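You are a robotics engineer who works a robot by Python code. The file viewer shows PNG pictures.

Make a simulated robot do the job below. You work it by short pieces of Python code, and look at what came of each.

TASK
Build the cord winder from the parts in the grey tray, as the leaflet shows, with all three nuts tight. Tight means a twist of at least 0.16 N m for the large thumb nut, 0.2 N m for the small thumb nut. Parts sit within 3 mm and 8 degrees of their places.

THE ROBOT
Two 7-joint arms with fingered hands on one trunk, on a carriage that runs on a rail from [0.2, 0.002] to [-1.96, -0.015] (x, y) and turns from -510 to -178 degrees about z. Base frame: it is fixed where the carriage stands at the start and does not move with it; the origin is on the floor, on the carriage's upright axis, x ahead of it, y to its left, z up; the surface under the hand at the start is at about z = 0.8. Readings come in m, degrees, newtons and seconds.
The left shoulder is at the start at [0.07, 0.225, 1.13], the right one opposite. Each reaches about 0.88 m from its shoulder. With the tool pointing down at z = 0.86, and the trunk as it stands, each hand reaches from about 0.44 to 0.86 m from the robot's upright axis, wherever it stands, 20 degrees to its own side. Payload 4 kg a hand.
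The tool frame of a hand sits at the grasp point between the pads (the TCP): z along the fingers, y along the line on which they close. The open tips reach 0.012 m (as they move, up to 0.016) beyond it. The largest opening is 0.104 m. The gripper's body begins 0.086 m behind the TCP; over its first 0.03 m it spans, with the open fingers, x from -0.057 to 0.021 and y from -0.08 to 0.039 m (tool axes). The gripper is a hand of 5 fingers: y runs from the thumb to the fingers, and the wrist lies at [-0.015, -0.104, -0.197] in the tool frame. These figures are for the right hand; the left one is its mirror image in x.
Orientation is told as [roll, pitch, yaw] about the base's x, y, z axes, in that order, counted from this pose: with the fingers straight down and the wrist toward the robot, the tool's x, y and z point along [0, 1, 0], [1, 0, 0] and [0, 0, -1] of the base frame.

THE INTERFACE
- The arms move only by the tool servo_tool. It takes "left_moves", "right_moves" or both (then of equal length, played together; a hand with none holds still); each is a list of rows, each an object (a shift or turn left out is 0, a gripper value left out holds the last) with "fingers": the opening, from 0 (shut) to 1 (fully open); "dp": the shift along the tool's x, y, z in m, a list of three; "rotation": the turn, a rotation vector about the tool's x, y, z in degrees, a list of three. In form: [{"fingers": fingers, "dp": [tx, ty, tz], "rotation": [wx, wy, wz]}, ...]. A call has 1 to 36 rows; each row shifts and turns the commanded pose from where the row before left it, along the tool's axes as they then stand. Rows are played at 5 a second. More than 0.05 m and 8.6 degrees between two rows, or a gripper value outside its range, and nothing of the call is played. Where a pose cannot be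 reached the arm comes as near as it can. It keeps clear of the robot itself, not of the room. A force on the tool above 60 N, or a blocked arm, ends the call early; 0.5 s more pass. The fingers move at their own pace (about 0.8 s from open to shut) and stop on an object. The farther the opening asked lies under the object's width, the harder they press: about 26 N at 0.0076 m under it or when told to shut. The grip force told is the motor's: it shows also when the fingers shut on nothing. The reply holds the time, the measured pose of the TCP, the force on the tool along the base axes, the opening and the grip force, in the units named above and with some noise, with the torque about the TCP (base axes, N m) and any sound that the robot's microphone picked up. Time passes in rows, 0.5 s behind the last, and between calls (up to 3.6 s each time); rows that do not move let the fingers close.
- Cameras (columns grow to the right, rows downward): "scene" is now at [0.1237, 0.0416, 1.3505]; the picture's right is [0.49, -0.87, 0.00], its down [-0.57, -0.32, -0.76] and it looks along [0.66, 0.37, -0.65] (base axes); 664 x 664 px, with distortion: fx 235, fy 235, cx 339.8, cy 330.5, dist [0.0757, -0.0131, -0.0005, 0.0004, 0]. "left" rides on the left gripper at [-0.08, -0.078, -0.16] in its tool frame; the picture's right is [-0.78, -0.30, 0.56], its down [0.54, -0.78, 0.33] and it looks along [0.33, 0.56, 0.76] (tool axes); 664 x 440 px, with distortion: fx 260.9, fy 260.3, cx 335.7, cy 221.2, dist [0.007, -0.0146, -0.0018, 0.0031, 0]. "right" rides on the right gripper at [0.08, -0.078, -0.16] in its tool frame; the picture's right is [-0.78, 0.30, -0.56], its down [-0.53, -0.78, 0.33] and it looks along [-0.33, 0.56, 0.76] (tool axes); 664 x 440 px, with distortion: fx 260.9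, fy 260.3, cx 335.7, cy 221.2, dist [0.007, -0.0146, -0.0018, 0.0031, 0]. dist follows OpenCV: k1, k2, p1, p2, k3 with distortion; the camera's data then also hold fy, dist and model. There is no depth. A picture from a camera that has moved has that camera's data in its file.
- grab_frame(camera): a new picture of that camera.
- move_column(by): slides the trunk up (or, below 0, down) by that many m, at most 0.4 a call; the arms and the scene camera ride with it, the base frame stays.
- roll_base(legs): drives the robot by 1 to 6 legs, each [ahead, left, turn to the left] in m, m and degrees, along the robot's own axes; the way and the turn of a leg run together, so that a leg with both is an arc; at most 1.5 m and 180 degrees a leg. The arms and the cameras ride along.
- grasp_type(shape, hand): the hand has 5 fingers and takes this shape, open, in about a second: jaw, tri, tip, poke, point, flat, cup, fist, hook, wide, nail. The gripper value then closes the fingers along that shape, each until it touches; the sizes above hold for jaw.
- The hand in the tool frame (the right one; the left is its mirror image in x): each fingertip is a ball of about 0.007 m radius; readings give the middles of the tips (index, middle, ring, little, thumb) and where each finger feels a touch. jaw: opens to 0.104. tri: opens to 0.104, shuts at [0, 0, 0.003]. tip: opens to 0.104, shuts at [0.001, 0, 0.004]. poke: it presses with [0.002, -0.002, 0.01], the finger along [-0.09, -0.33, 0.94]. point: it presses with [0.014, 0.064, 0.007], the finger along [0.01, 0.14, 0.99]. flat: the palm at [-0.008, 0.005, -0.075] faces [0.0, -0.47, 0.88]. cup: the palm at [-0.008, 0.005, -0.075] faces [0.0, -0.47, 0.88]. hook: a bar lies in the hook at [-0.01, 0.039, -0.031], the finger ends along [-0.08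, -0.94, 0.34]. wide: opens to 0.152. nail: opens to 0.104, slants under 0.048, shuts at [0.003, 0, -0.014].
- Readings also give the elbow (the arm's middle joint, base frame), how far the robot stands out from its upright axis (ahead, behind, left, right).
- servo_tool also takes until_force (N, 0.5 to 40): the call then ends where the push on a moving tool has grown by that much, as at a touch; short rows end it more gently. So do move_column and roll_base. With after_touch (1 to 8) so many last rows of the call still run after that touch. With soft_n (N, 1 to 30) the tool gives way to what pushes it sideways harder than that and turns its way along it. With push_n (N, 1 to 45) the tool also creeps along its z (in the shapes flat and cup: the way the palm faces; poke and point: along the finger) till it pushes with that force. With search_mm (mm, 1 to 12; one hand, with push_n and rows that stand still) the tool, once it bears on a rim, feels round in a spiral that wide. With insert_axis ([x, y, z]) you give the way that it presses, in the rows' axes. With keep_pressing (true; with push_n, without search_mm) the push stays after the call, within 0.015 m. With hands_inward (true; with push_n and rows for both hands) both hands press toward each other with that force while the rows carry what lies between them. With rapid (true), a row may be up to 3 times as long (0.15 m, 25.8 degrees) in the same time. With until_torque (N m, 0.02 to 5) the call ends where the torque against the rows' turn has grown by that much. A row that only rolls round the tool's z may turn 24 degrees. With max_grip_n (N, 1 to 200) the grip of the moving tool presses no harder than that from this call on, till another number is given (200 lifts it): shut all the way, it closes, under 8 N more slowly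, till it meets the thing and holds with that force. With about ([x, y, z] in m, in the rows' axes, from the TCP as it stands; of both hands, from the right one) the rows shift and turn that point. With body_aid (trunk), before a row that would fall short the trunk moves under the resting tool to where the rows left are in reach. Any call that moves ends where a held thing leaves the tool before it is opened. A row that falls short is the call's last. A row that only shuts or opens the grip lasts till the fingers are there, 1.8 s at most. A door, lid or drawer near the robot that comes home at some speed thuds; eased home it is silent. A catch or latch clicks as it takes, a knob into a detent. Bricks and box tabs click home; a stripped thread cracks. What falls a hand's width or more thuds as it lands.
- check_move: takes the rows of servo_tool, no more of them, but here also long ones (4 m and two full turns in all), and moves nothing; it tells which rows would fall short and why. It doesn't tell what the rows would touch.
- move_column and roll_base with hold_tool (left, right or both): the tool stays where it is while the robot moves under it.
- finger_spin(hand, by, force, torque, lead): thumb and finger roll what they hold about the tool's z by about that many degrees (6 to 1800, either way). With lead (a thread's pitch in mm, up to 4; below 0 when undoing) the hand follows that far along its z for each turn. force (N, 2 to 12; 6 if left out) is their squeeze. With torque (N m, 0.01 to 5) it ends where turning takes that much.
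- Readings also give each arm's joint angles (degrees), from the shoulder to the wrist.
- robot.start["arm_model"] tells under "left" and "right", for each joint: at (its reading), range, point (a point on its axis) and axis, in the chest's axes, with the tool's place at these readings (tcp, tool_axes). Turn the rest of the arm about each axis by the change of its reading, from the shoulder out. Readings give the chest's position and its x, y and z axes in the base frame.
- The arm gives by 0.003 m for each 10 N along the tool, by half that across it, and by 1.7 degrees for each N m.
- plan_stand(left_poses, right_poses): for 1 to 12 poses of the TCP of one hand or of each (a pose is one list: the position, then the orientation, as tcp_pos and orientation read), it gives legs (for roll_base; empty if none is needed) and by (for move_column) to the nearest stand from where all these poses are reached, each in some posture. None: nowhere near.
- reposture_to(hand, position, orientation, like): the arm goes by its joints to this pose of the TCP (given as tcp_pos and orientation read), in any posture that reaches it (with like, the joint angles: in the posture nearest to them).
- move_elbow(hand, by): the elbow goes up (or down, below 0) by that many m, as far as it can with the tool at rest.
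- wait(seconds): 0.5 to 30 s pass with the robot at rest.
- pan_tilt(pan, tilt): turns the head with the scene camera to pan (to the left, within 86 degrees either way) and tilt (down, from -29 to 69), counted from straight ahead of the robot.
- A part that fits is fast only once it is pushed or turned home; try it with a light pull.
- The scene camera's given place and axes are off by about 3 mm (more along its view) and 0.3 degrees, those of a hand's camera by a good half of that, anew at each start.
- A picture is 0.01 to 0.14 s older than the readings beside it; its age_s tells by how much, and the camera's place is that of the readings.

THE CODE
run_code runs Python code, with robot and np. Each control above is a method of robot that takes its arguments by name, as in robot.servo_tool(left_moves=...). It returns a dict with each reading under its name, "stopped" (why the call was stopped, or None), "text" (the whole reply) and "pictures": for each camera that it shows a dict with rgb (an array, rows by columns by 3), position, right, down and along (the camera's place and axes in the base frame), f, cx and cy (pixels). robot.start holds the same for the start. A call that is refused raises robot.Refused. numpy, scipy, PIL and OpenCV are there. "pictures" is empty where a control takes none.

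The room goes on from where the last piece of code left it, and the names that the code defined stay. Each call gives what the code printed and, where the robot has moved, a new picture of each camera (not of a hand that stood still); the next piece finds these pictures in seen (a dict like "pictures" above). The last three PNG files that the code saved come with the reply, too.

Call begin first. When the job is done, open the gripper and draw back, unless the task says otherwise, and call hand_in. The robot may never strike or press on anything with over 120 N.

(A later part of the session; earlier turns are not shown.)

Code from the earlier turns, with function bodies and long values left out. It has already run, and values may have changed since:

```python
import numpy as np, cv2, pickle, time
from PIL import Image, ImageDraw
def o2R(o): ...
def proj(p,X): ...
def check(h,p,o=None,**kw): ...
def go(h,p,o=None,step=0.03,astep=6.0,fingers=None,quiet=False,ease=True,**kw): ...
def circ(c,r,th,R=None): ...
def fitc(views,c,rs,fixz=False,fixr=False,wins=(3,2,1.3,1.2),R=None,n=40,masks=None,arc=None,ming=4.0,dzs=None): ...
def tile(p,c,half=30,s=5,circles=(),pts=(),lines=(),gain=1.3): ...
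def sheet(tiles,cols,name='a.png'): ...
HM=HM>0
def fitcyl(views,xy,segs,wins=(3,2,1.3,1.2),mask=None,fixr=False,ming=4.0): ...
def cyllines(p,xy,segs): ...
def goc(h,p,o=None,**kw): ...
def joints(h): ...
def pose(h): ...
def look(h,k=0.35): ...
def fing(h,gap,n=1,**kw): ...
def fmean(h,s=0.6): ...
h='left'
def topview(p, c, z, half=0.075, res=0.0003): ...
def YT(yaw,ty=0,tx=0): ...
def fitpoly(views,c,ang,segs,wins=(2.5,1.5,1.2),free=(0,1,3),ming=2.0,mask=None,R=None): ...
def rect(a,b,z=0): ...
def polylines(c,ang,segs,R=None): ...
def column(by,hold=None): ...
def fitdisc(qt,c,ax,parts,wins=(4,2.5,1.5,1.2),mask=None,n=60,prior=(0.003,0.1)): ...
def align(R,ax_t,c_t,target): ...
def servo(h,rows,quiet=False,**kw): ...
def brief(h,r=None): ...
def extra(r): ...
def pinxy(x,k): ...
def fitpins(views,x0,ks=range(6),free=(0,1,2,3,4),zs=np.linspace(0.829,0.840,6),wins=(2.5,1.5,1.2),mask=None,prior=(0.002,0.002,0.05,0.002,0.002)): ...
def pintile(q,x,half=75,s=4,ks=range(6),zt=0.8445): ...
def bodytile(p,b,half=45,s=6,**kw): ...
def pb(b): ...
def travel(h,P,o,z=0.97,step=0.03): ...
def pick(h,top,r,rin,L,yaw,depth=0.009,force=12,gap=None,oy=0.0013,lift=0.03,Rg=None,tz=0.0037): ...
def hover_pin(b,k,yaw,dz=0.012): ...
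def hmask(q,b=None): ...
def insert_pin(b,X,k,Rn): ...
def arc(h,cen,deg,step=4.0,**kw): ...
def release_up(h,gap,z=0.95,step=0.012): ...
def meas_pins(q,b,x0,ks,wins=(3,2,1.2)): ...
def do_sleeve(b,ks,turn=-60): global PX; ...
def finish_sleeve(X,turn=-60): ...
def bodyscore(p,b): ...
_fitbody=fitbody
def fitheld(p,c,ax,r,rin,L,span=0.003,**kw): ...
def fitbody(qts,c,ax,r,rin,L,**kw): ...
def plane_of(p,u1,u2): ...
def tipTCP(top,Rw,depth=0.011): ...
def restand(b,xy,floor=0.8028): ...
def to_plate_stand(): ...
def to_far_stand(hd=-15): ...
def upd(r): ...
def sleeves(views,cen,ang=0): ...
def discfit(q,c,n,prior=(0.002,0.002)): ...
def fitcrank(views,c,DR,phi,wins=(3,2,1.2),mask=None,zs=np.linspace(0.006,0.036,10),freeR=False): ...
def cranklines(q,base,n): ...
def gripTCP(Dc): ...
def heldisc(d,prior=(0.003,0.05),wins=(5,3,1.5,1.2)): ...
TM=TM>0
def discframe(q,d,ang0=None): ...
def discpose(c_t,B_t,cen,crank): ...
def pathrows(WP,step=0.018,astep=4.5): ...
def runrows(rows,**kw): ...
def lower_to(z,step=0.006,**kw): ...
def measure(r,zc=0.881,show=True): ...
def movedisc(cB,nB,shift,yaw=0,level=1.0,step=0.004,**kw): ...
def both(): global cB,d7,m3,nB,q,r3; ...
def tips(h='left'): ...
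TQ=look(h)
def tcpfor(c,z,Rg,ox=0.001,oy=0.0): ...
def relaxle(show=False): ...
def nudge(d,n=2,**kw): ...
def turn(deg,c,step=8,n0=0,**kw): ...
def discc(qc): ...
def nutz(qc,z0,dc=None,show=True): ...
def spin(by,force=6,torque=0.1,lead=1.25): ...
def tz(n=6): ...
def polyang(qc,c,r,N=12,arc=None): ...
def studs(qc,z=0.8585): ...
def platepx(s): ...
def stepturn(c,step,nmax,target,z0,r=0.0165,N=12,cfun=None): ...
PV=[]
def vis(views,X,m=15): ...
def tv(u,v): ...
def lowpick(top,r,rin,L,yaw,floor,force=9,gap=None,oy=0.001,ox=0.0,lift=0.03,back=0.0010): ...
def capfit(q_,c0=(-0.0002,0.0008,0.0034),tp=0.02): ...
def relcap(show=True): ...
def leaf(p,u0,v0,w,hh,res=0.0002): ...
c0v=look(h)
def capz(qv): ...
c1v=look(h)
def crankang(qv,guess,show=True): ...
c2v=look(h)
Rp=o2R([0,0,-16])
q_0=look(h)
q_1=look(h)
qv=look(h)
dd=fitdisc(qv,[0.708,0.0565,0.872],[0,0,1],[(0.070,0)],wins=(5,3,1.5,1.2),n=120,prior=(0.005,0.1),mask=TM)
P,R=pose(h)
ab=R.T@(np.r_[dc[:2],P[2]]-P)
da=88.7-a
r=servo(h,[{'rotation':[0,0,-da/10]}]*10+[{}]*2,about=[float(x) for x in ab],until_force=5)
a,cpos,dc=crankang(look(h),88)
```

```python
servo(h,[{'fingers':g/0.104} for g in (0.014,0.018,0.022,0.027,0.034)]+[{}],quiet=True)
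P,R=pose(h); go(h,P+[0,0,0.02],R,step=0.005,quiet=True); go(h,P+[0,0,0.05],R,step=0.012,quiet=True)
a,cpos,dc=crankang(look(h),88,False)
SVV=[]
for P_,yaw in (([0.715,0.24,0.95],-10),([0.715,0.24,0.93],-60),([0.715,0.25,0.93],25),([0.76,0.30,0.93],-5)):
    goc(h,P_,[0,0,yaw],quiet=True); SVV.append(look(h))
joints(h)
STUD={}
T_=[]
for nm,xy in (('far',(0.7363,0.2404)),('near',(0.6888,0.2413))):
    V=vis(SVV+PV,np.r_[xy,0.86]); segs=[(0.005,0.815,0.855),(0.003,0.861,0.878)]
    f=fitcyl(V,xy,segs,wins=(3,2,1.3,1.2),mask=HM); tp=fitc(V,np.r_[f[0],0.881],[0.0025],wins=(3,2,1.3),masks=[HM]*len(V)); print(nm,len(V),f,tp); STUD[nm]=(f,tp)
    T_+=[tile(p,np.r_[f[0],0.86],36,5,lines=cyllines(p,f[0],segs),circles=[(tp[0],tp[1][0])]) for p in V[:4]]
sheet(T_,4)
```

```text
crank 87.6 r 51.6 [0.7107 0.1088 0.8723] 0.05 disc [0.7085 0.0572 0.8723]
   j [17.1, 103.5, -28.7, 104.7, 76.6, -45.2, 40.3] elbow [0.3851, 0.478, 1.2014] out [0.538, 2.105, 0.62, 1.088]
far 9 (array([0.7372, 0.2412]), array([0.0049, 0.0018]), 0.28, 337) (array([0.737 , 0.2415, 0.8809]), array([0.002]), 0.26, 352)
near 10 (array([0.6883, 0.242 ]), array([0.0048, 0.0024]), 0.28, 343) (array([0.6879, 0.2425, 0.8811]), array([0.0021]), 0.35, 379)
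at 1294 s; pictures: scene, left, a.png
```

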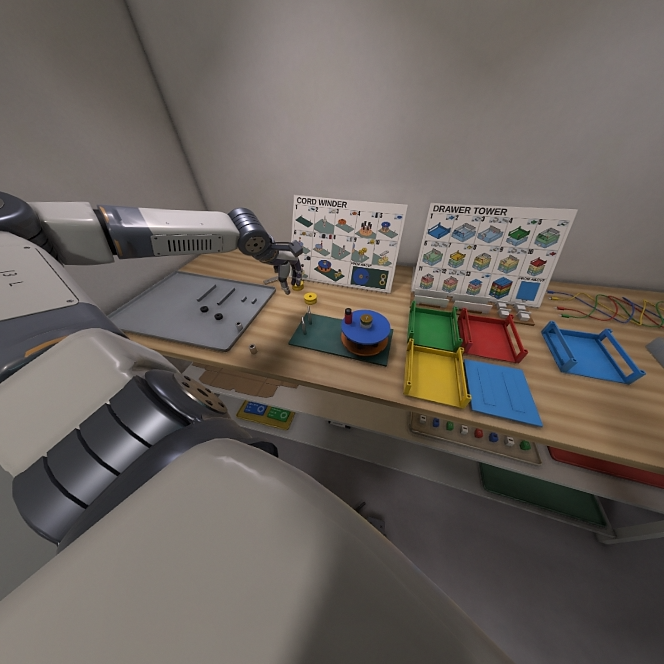

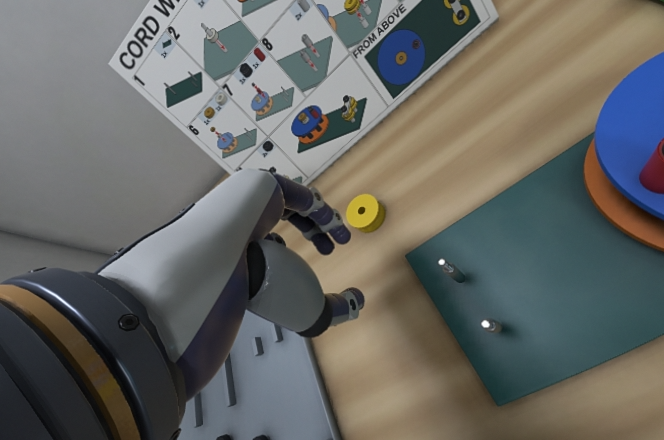

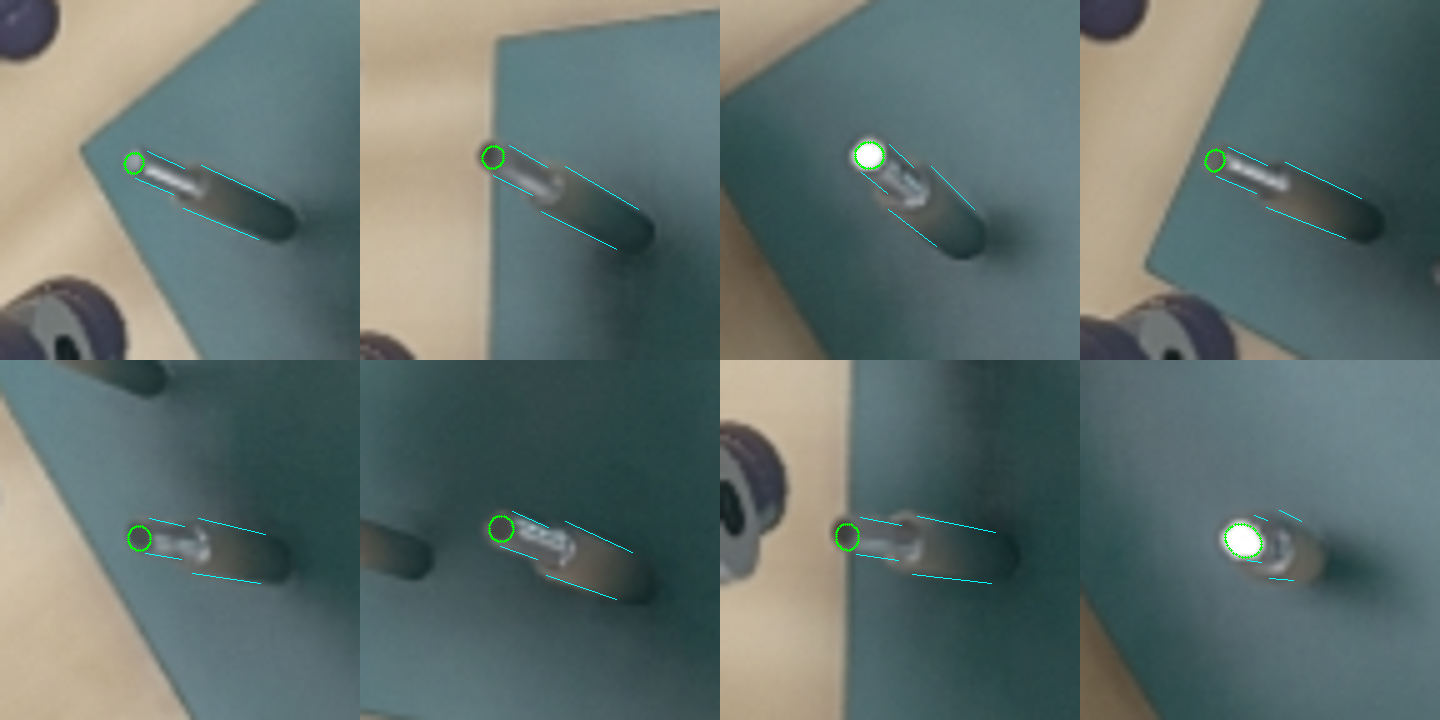

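```python
SF=np.array([0.7371,0.2413]); SN=np.array([0.6881,0.2422])
for X,yaw in ((SF,-50),(SF,-90),(SN,50),(SN,70),(SN,90)):
    print(X,yaw,check(h,np.r_[X,0.832],[0,0,yaw]).split('\n')[0][:200])
bs=pick(h,[0.5873,0.3639,0.825],0.0085,0.0053,0.026,-10,depth=0.008,force=8,lift=0.03)
```

```text
[0.7371 0.2413] -50 every row is in reach
[0.7371 0.2413] -90 every row is in reach
[0.6881 0.2422] 50 every row is in reach
[0.6881 0.2422] 70 every row is in reach
[0.6881 0.2422] 90 every row is in reach
L t 1299.9 pos [0.5852, 0.3658, 0.8724] ori [-0.1, -0.2, -9.9] F [-0.8, -0.4, 0.1] T [0.0, 0.02, 0.01] gap 0.0331 grip 0.0
   j [47.2, 126.9, -82.9, 126.9, 64.8, -19.0, 40.3] elbow [0.2456, 0.4886, 1.2603] out [0.489, 2.105, 0.606, 1.088]
  top [586.92 363.05 825.  ] bot [586.92 363.05 799.  ] tilt [-0.01 -0.  ] 0.14
  top [587.   363.87 825.  ] bot [587.   363.88 799.  ] tilt [ 0. -0.] 0.2
L t 1306.0 pos [0.5858, 0.3645, 0.822] ori [0.0, -0.1, -9.9] F [0.4, -0.5, -0.1] T [0.04, 0.01, 0.0] gap 0.0101 grip 8.1
  touch [[-0.0043, 0.0077, 0.0041], [0.0051, 0.0064, 0.0032], None, None, [-0.0002, -0.0083, 0.0024]]
  top [-1.79  1.03 -3.96] bot [-0.91  1.12 22.03] tilt [-1.94 -0.19] 0.11
L t 1308.1 pos [0.5854, 0.3653, 0.8522] ori [0.0, -0.1, -9.9] F [0.1, 0.7, -0.1] T [0.01, 0.0, -0.01] gap 0.0101 grip 8.2
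  top [-1.94  0.76 -3.97] bot [-1.43  0.45 22.03] tilt [-1.13  0.69] 0.2
at 1308 s; pictures: scene, left, a.png
```

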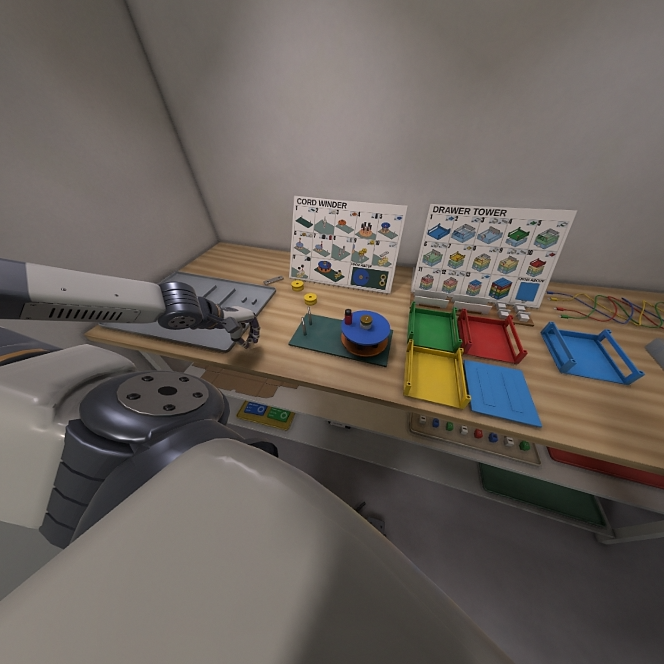

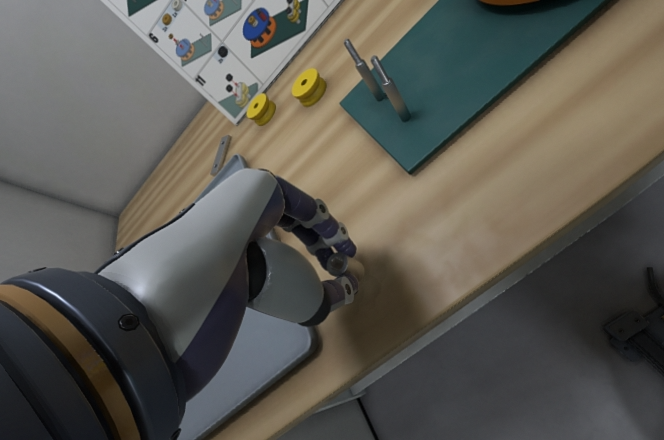

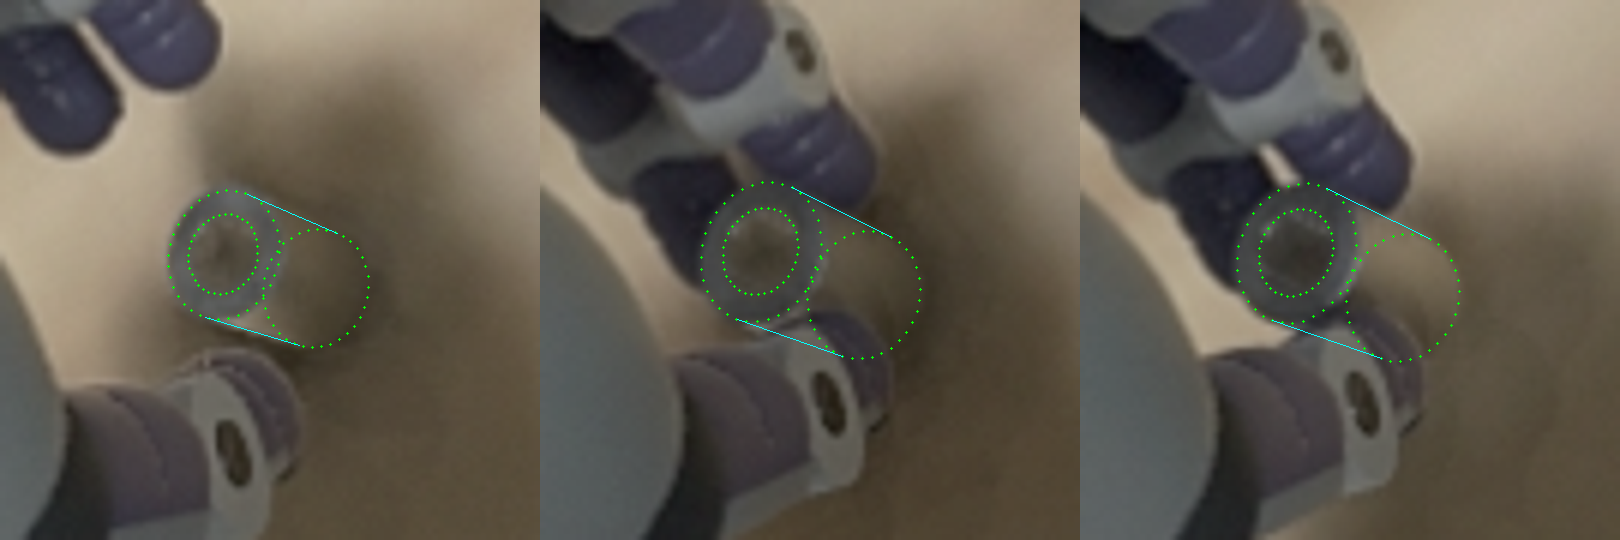

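```python
def studfit(qv,xy,z0=0.815):
    v=qv['position']-np.r_[xy,0.81]; az=np.degrees(np.arctan2(v[1],v[0]))
    ft=fitc([qv],np.r_[xy,0.881],[0.0026],fixz=True,wins=(2,1.3))
    fb=fitc([qv],np.r_[xy,0.811],[0.005],fixz=True,fixr=True,wins=(2,1.3),arc=(az-85,az+85),ming=2.0)
    return ft,fb
def over(b,xy,yaw,z=0.905,zt=0.96):
    Rp=o2R([0,0,yaw]); P,R=pose(h)
    if P[2]<zt-0.01: goc(h,[P[0],P[1],zt],R,step=0.02,quiet=True)
    Pn,Rn=align(Rp,b['ax'],b['bot'],np.r_[xy,z]); goc(h,[Pn[0],Pn[1],max(zt,Pn[2])],Rn,step=0.025,astep=5,quiet=True)
    goc(h,Pn,Rn,step=0.01); joints(h); qv=look(h)
    b2=fitbody(qv['tool'],b['c'],b['ax'],b['r'],b['rin'],b['L']); pb(b2)
    ft,fb=studfit(qv,xy); print('tip',ft,'foot',fb,'held bot',qv['tcp']+qv['Rt']@b2['bot'])
    sheet([bodytile(qv['tool'],b2,45,7),tile(qv,np.r_[xy,0.86],45,7,circles=[(ft[0],ft[1][0]),(fb[0],0.005)])],2)
    return b2,ft[0],fb[0]
bs2,ft,fb=over(bs,SF,-60)
```

```text
L t 1315.4 pos [0.7376, 0.2417, 0.9267] ori [-1.1, -0.5, -60.2] F [-0.5, -0.6, -0.1] T [-0.02, 0.02, 0.01] gap 0.0114 grip 8.1
   j [47.2, 90.1, -48.6, 93.1, 113.3, -58.1, -38.8] elbow [0.4103, 0.4753, 1.1328] out [0.541, 2.105, 0.629, 1.088]
  top [-1.43  0.65 -3.99] bot [-1.09  1.13 22.  ] tilt [-0.75 -1.06] 0.24
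tip (array([0.7362, 0.2418, 0.881 ]), array([0.0019]), 0.12, 42) foot (array([0.7358, 0.242 , 0.811 ]), array([0.005]), 0.08, 42) held bot [0.7378 0.2401 0.9049]
at 1315 s; pictures: scene, left, a.png
```

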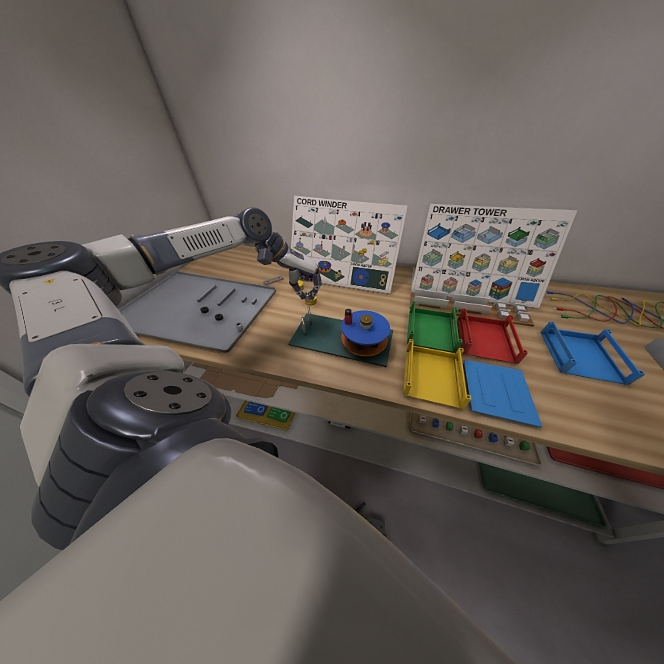

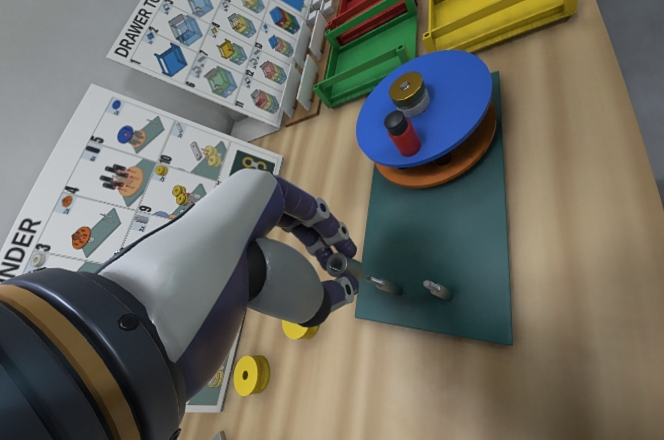

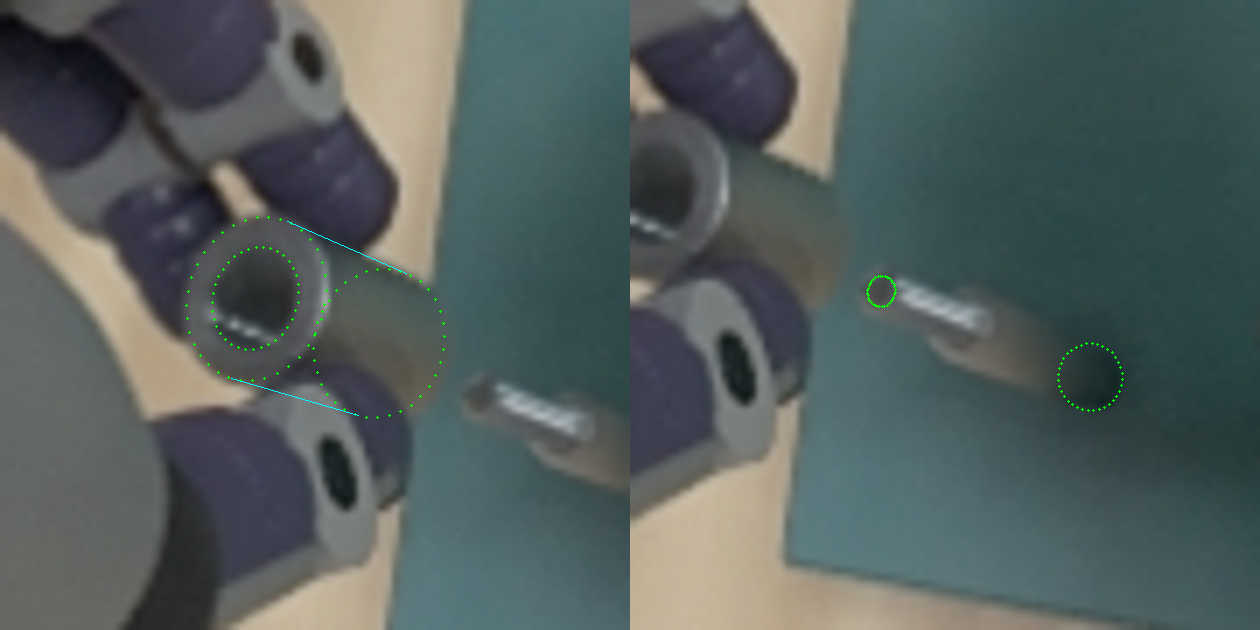

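```python
def lowerb(b,xy,z,step=0.004,f=2.5):
    Pn,Rn=align(pose(h)[1],b['ax'],b['bot'],np.r_[xy,z]); return go(h,Pn,Rn,step=step,until_force=f)
def recheck(b,xy,**kw):
    qv=look(h); b2=_fitbody(qv['tool'],b['c'],b['ax'],b['r'],b['rin'],b['L'],wins=(2,1.3,1.2),**kw); pb(b2)
    ft,fb=studfit(qv,xy); hb=qv['tcp']+qv['Rt']@b2['bot']; print('foot',fb,'held bot',hb)
    sheet([bodytile(qv['tool'],b2,45,7),tile(qv,np.r_[xy,0.84],45,7,circles=[(fb[0],0.005)])],2)
    return b2,hb,fb[0]
aim=np.array([0.7364,0.2417])
lowerb(bs2,aim,0.887,0.006); r=lowerb(bs2,aim,0.864)
bs3,hb,fb=recheck(bs2,aim)
```

```text
L t 1317.0 pos [0.7359, 0.2432, 0.9098] ori [-0.7, 1.1, -60.2] F [0.1, -0.3, 0.2] T [0.01, 0.0, -0.02] gap 0.0114 grip 8.7
L t 1319.0 pos [0.7389, 0.2429, 0.8868] ori [-0.7, 1.1, -60.2] F [0.8, -0.1, -0.5] T [0.03, -0.01, -0.06] gap 0.0114 grip 7.6
  top [-1.49  0.59 -4.01] bot [-1.71  0.08 21.98] tilt [0.47 1.13] 0.25
foot (array([0.7348, 0.2423, 0.811 ]), array([0.005]), 0.04, 42) held bot [0.7359 0.2423 0.8641]
at 1319 s; pictures: scene, left, a.png
```

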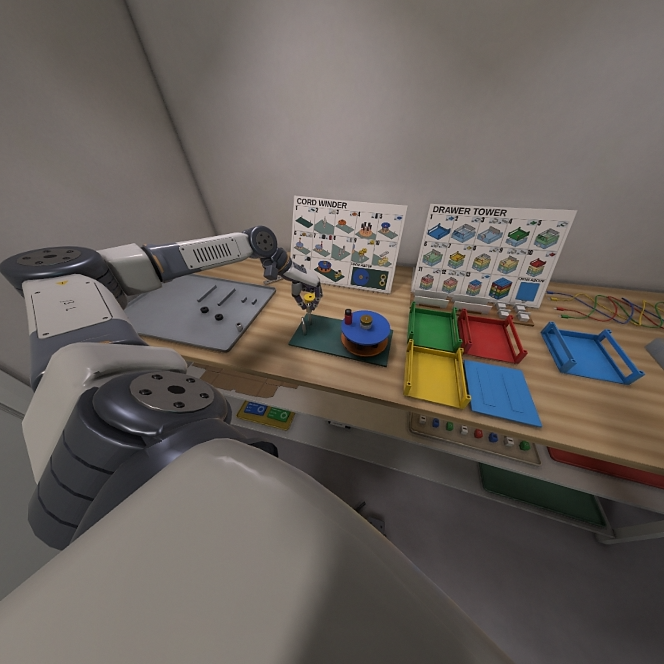

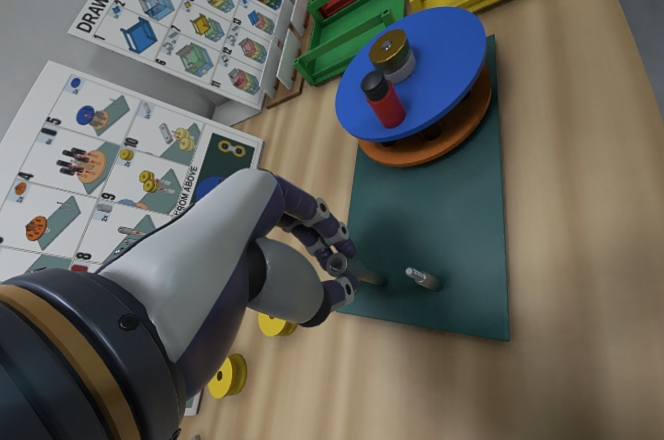

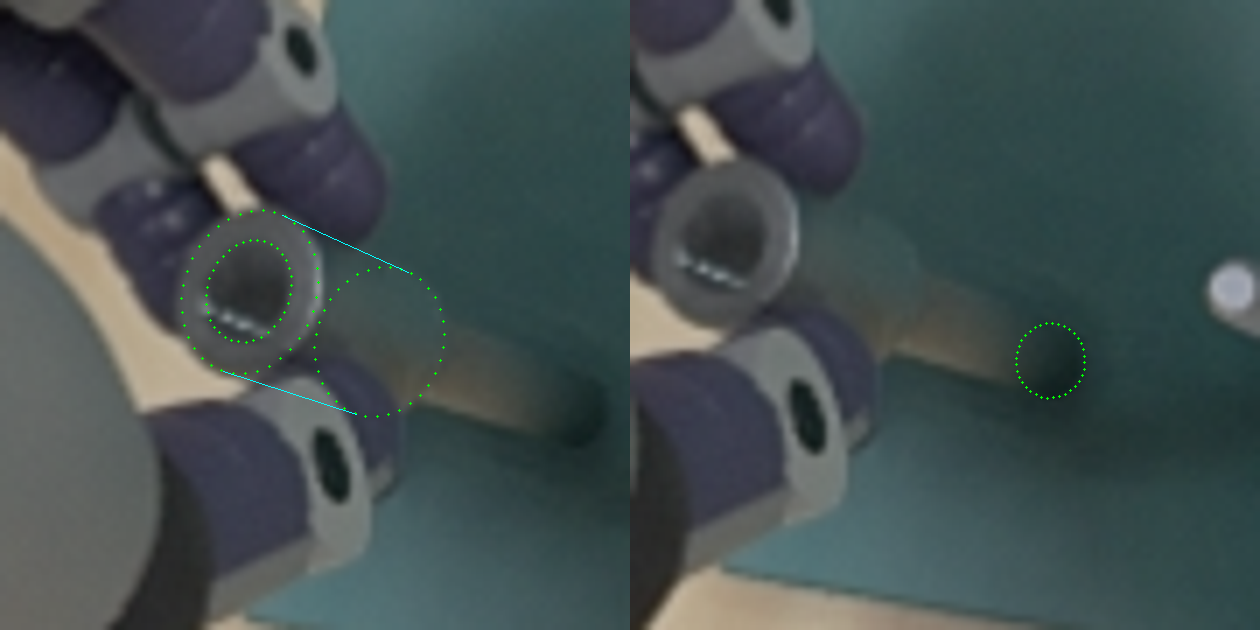

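```python
P,R=pose(h); r=go(h,P+[0,-0.0002,-0.014],R,step=0.0025,until_force=2.5)
if not r['stopped']:
    P,R=pose(h); r=go(h,P+[0,0,-0.044],R,step=0.004,until_force=2.5)
print(pose(h)[0]+pose(h)[1]@bs3['bot'], r.get('left_touch'))
qv=look(h); sheet([tile(qv['tool'],[0,0,0.0],60,7)],1)
```

```text
L t 1321.1 pos [0.738, 0.2429, 0.8715] ori [-0.7, 1.1, -60.2] F [0.6, -0.7, 0.3] T [0.02, 0.0, 0.0] gap 0.0097 grip 7.6
L t 1324.4 pos [0.7376, 0.2412, 0.8309] ori [-0.7, 1.1, -60.2] F [0.5, 0.4, 0.3] T [0.0, 0.02, 0.0] gap 0.0097 grip 7.9
  > stopped in row 14 (left hand): FORCE
[0.7358 0.2421 0.8089] [[-0.0056, 0.0064, 0.0034], [0.0045, 0.0057, 0.005], None, None, [0.0007, -0.0083, 0.0037]]
at 1324 s; pictures: scene, left, a.png
```

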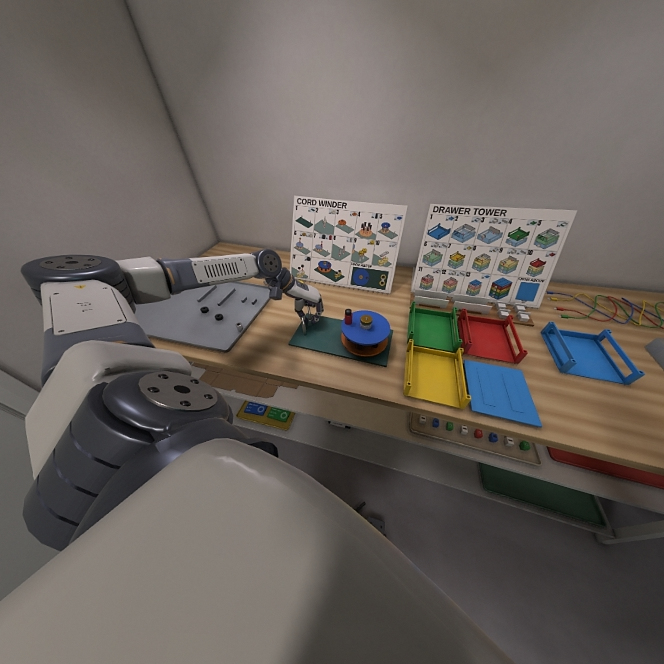

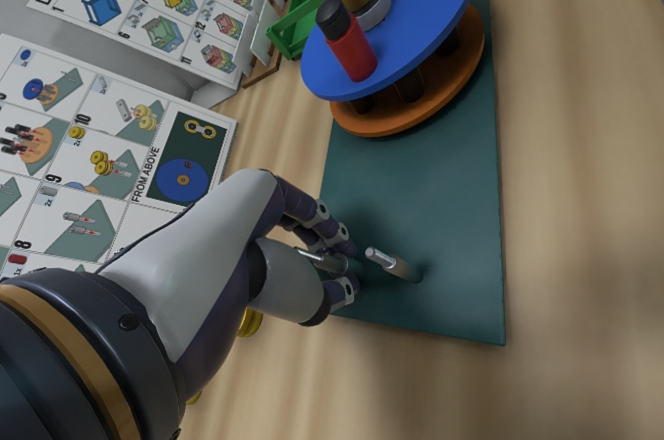

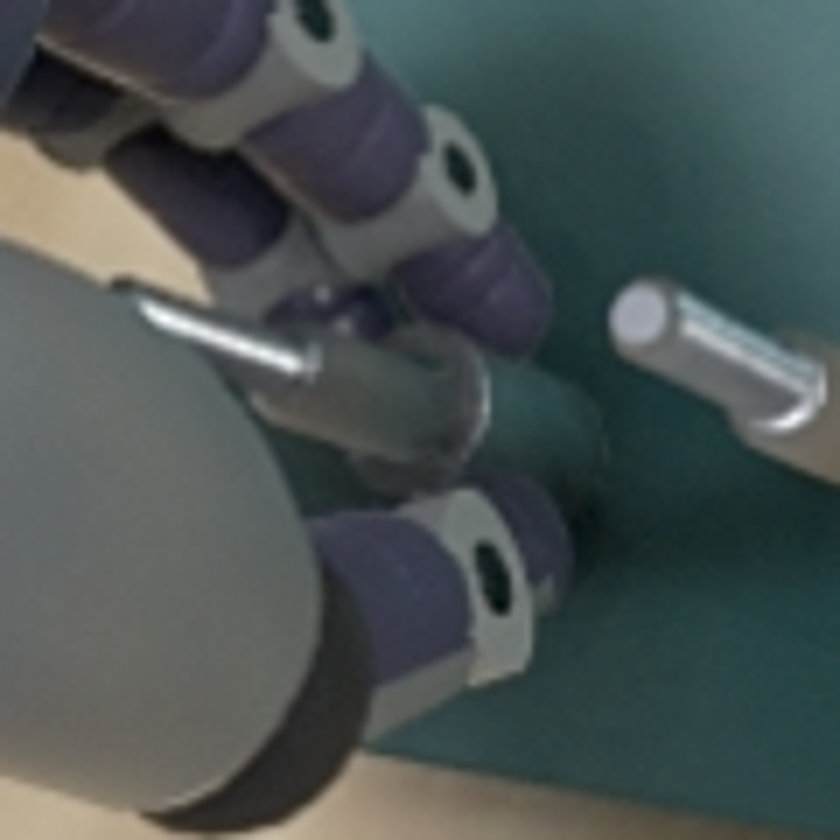

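```python
release_up(h,0.03,z=0.94)
goc(h,[0.68,0.40,0.94],[0,0,-20],quiet=True); s1a=look(h)
goc(h,[0.66,0.45,0.885],[0,0,0],step=0.02,quiet=True); s1b=look(h)
goc(h,[0.66,0.46,0.885],[0,0,45],quiet=True); s1c=look(h)
V=[s1a,s1b,s1c,PV[3],PV[5],TQ]
f=fitc(V,[0.6586,0.450,0.829],[0.0085,0.0053],fixr=True,wins=(3,2,1.3)); print(f)
sheet([tile(p,f[0]-[0,0,0.01],32,6,circles=[(f[0],r) for r in f[1]]) for p in V],3)
Image.fromarray(topview(s1b,f[0],0.812,0.04,0.0002)).save('b.png')
```

```text
L t 1330.0 pos [0.7395, 0.2416, 0.9397] ori [-0.7, 1.1, -60.2] F [0.2, 0.8, -0.6] T [0.01, 0.02, 0.02] gap 0.0296 grip 0.0
(array([0.6585, 0.4503, 0.8284]), array([0.0085, 0.0053]), 0.23, 470)
at 1337 s; pictures: scene, left, a.png, b.png
```

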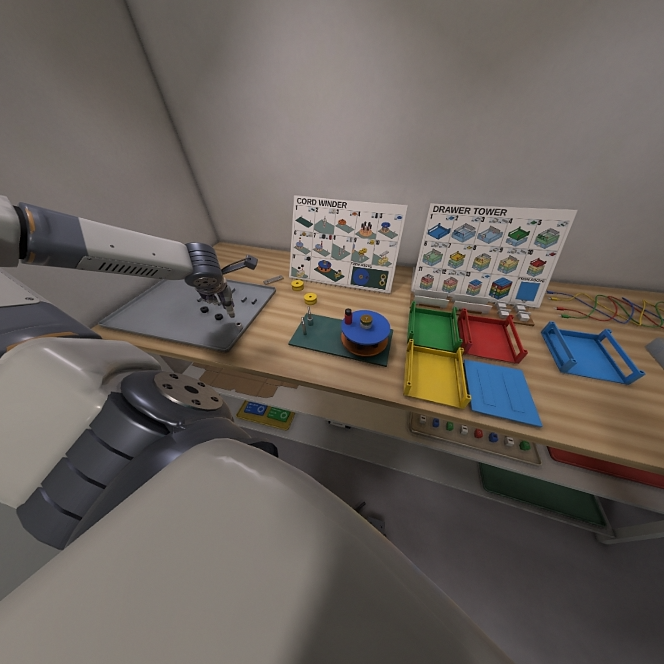

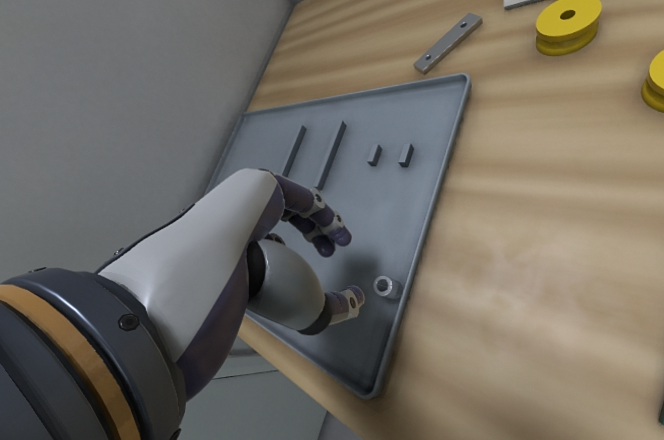

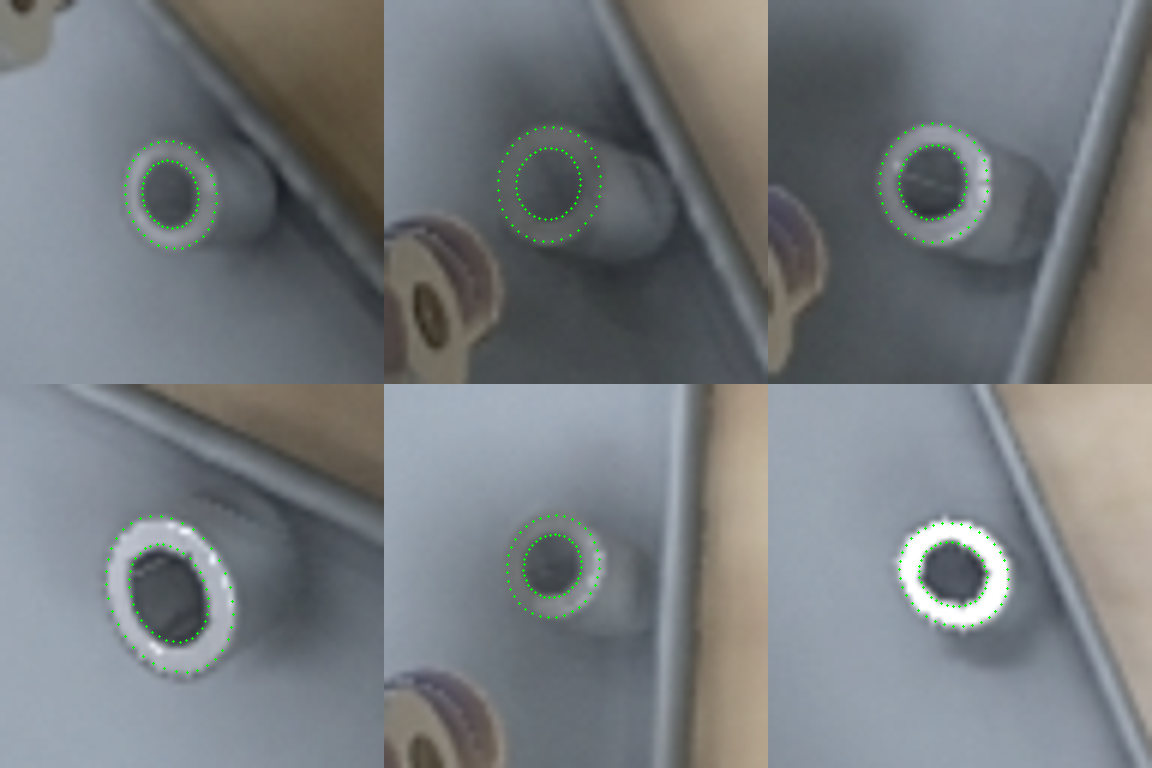

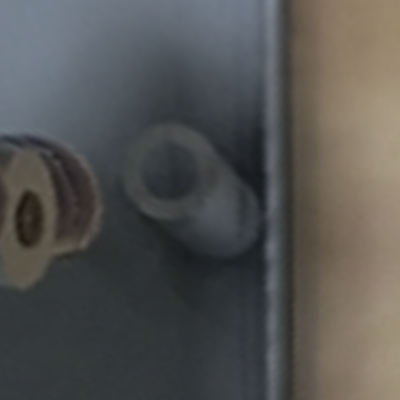

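```python
bs=pick(h,[0.6585,0.4503,0.8285],0.0085,0.0053,0.026,0,depth=0.0075,force=8,lift=0.03)
import shutil; shutil.copy('a.png','b.png')
bs2,ft,fb=over(bs,SN,50)
```

```text
L t 1343.9 pos [0.6557, 0.4486, 0.8755] ori [-0.1, -0.1, 0.2] F [0.0, -0.3, -0.1] T [0.02, 0.01, -0.02] gap 0.0315 grip 0.1
   j [43.1, 120.5, -77.4, 107.8, 86.2, -20.6, 25.8] elbow [0.2834, 0.4914, 1.2466] out [0.489, 2.105, 0.711, 1.088]
  top [659.16 451.19 828.5 ] bot [659.16 451.18 802.5 ] tilt [-0.01  0.02] 0.17
  top [658.38 450.01 828.5 ] bot [658.38 450.   802.5 ] tilt [0. 0.] 0.19
L t 1347.7 pos [0.6584, 0.4508, 0.8281] ori [-0.1, -0.1, 0.2] F [0.5, 0.5, -0.2] T [0.02, 0.0, -0.01] gap 0.0315 grip 0.0
  > stopped in row 8 (left hand): FORCE
Traceback (most recent call last):
  File "code155", line 1, in <module>
    bs=pick(h,[0.6585,0.4503,0.8285],0.0085,0.0053,0.026,0,depth=0.0075,force=8,lift=0.03)
RuntimeError: touched on the way down
at 1348 s; pictures: scene, left, a.png
```

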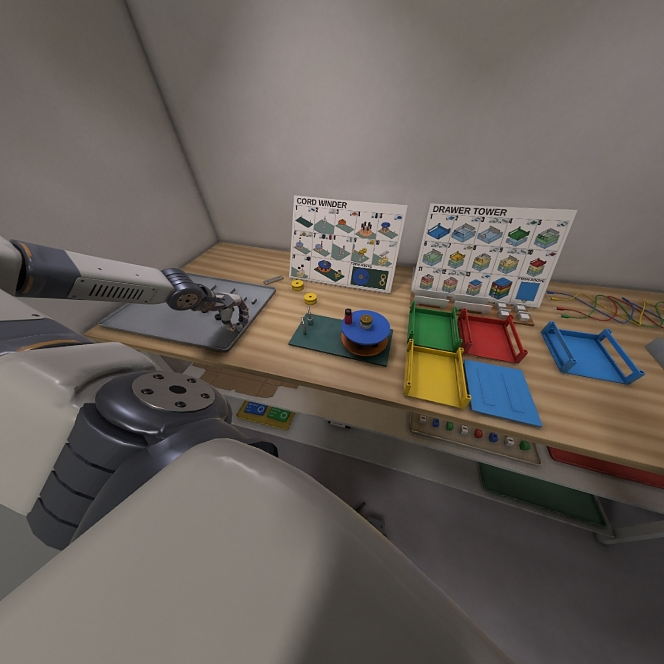

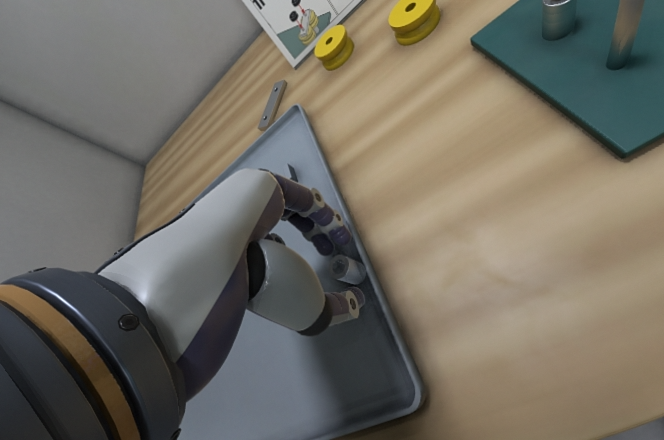

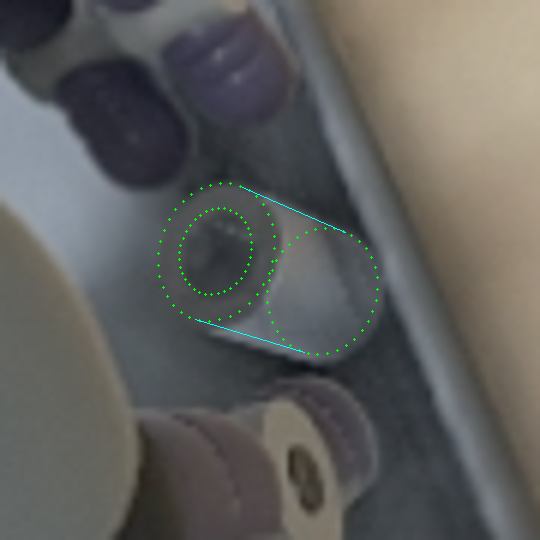

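```python
P,R=pose(h); go(h,P+[0,0,0.003],R,step=0.003,quiet=True)
Rg=o2R([0,0,9]); c=np.array([0.6585,0.4503,0.8285])
go(h,tcpfor(c,0.831,Rg,-0.001,0.001),Rg,step=0.003,quiet=True,until_force=2.5)
r=go(h,tcpfor(c,0.8255,Rg,-0.001,0.001),Rg,step=0.0015,until_force=2.5)
if r['stopped']: P,R=pose(h); go(h,P+[0,0,0.0012],R,step=0.003,quiet=True)
fing(h,0,1,max_grip_n=8,quiet=True); r=servo(h,[{}]*3); print(r.get('left_touch'))
P,R=pose(h); q3=look(h); b3=fitbody(q3['tool'],R.T@(c-P),R.T@[0,0,1.],0.0085,0.0053,0.026); pb(b3)
go(h,P+[0,0,0.03],R,step=0.007); q4=look(h); bs=fitbody(q4['tool'],b3['c'],b3['ax'],0.0085,0.0053,0.026); pb(bs)
sheet([bodytile(q3['tool'],b3),bodytile(q4['tool'],bs)],2,'b.png')
bs2,ft,fb=over(bs,SN,50)
```

```text
L t 1351.1 pos [0.6575, 0.4506, 0.8255] ori [-0.3, 0.0, 9.2] F [0.9, 0.2, 0.6] T [-0.01, -0.01, -0.02] gap 0.0315 grip 0.2
L t 1353.4 pos [0.6575, 0.4507, 0.8254] ori [-0.2, 0.1, 9.2] F [-0.6, 0.0, 0.4] T [-0.01, -0.01, 0.0] gap 0.0088 grip 7.9
[[-0.0052, 0.0072, 0.0038], [0.0055, 0.0078, 0.0035], None, None, [0.0003, -0.0083, 0.0031]]
  top [-0.08  1.38 -3.02] bot [-0.2   0.77 22.98] tilt [0.25 1.34] 0.23
L t 1355.3 pos [0.657, 0.451, 0.855] ori [-0.3, 0.0, 9.2] F [0.1, -0.7, -0.7] T [-0.03, 0.03, 0.02] gap 0.0088 grip 8.1
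  top [-0.46  1.87 -3.02] bot [ 0.13  0.75 22.95] tilt [-1.3   2.46] 0.24
L t 1362.1 pos [0.687, 0.2426, 0.928] ori [-1.4, -2.4, 49.8] F [0.3, -0.2, -0.3] T [-0.03, -0.01, -0.03] gap 0.0086 grip 8.5
   j [40.1, 78.4, -37.3, 123.1, 45.9, -110.4, 105.4] elbow [0.4453, 0.4493, 1.0789] out [0.489, 2.105, 0.63, 1.088]
  top [ 0.38  1.06 -3.08] bot [-0.15  0.41 22.91] tilt [1.17 1.42] 0.16
tip (array([0.6888, 0.243 , 0.881 ]), array([0.0022]), 0.18, 41) foot (array([0.6889, 0.2421, 0.811 ]), array([0.005]), 0.05, 42) held bot [0.6881 0.2425 0.9055]
at 1362 s; pictures: scene, left, b.png, a.png
```

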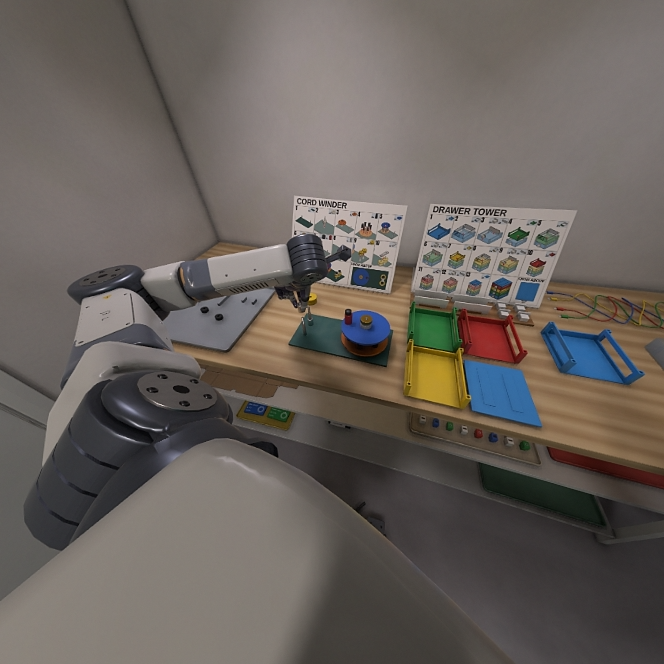

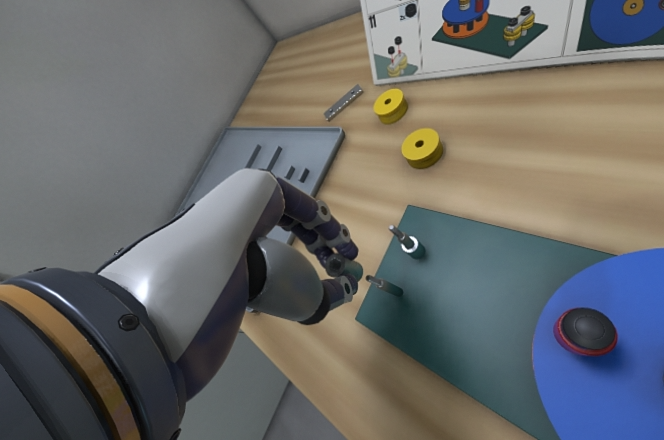

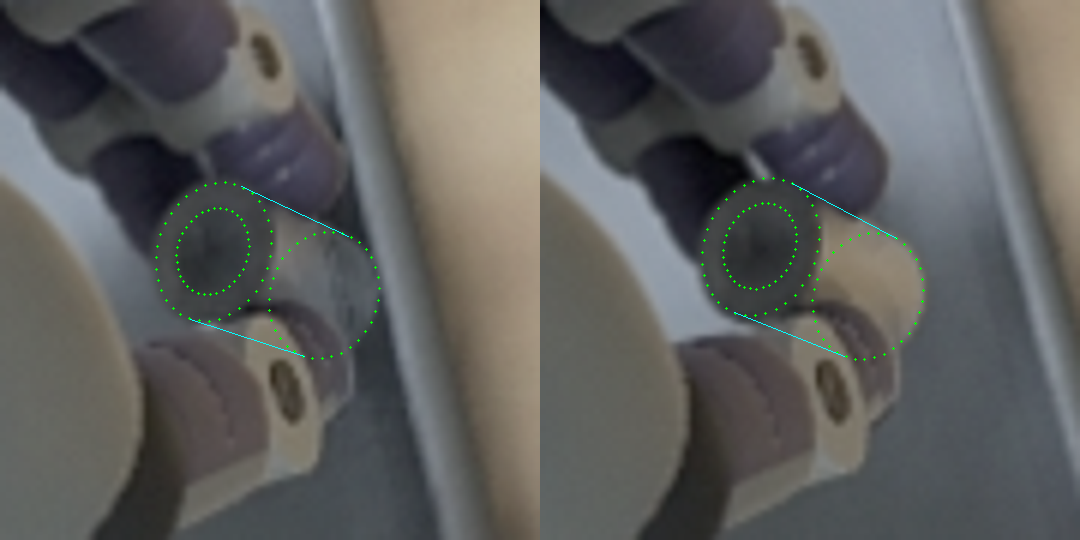

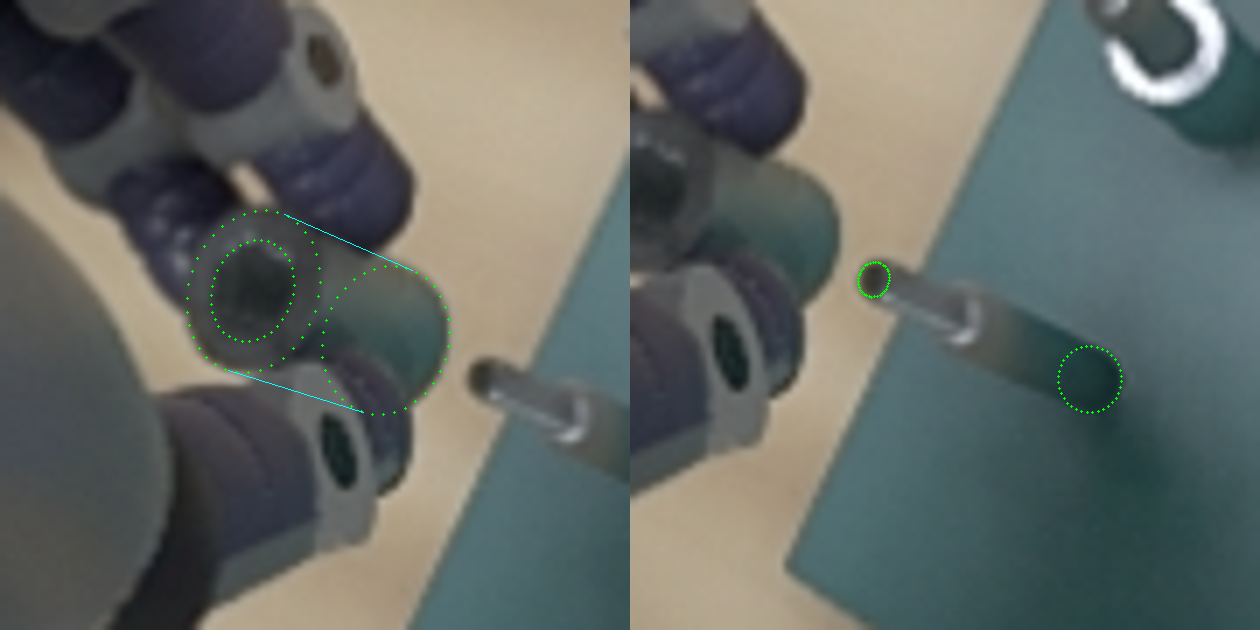

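```python
bs2['ax']=np.array([0.005,0.028,-1.0]); bs2['ax']/=np.linalg.norm(bs2['ax']); bs2['bot']=np.array([0.0,0.0004,0.0229])
aim=np.array([0.6886,0.2427])
lowerb(bs2,aim,0.887,0.006); r=lowerb(bs2,aim,0.864)
bs3,hb,fb=recheck(bs2,aim,tprior=0.01)
if not r['stopped'] and np.linalg.norm((hb-fb)[:2])<0.002:
    P,R=pose(h); r=go(h,P+[0.7*(fb[0]-hb[0]),0,-0.014],R,step=0.0025,until_force=2.5)
    if not r['stopped']:
        P,R=pose(h); r=go(h,P+[0,0,-0.044],R,step=0.004,until_force=2.5)
print(pose(h)[0]+pose(h)[1]@bs3['bot'], r.get('left_touch')); joints(h)
```

```text
L t 1363.9 pos [0.6868, 0.2425, 0.9098] ori [0.4, -1.6, 50.3] F [-0.4, 0.0, -0.1] T [0.0, -0.02, 0.03] gap 0.0087 grip 8.3
L t 1366.0 pos [0.6891, 0.2417, 0.8865] ori [0.4, -1.6, 50.2] F [0.6, 0.8, -0.8] T [0.02, 0.03, -0.02] gap 0.009 grip 5.9
  top [ 0.39  0.37 -3.1 ] bot [-0.05  0.14 22.89] tilt [0.97 0.52] 0.17
foot (array([0.6888, 0.2422, 0.811 ]), array([0.005]), 0.07, 42) held bot [0.6883 0.2421 0.8646]
L t 1368.0 pos [0.6881, 0.2425, 0.8725] ori [0.5, -1.6, 50.2] F [0.4, -0.3, 0.2] T [-0.01, 0.0, -0.02] gap 0.0097 grip 5.9
L t 1371.4 pos [0.6875, 0.2416, 0.831] ori [0.4, -1.6, 50.2] F [0.3, 0.9, 0.3] T [-0.02, -0.01, 0.02] gap 0.0096 grip 7.9
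  > stopped in row 14 (left hand): FORCE
[0.689  0.2426 0.8081] [[-0.0053, 0.006, 0.0039], [0.0058, 0.0069, 0.0036], None, None, [0.0007, -0.0078, 0.0028]]
   j [34.4, 75.6, -46.6, 118.3, 38.8, -101.3, 111.0] elbow [0.4482, 0.4394, 1.0525] out [0.489, 2.105, 0.625, 1.088]
at 1371 s; pictures: scene, left, a.png
```

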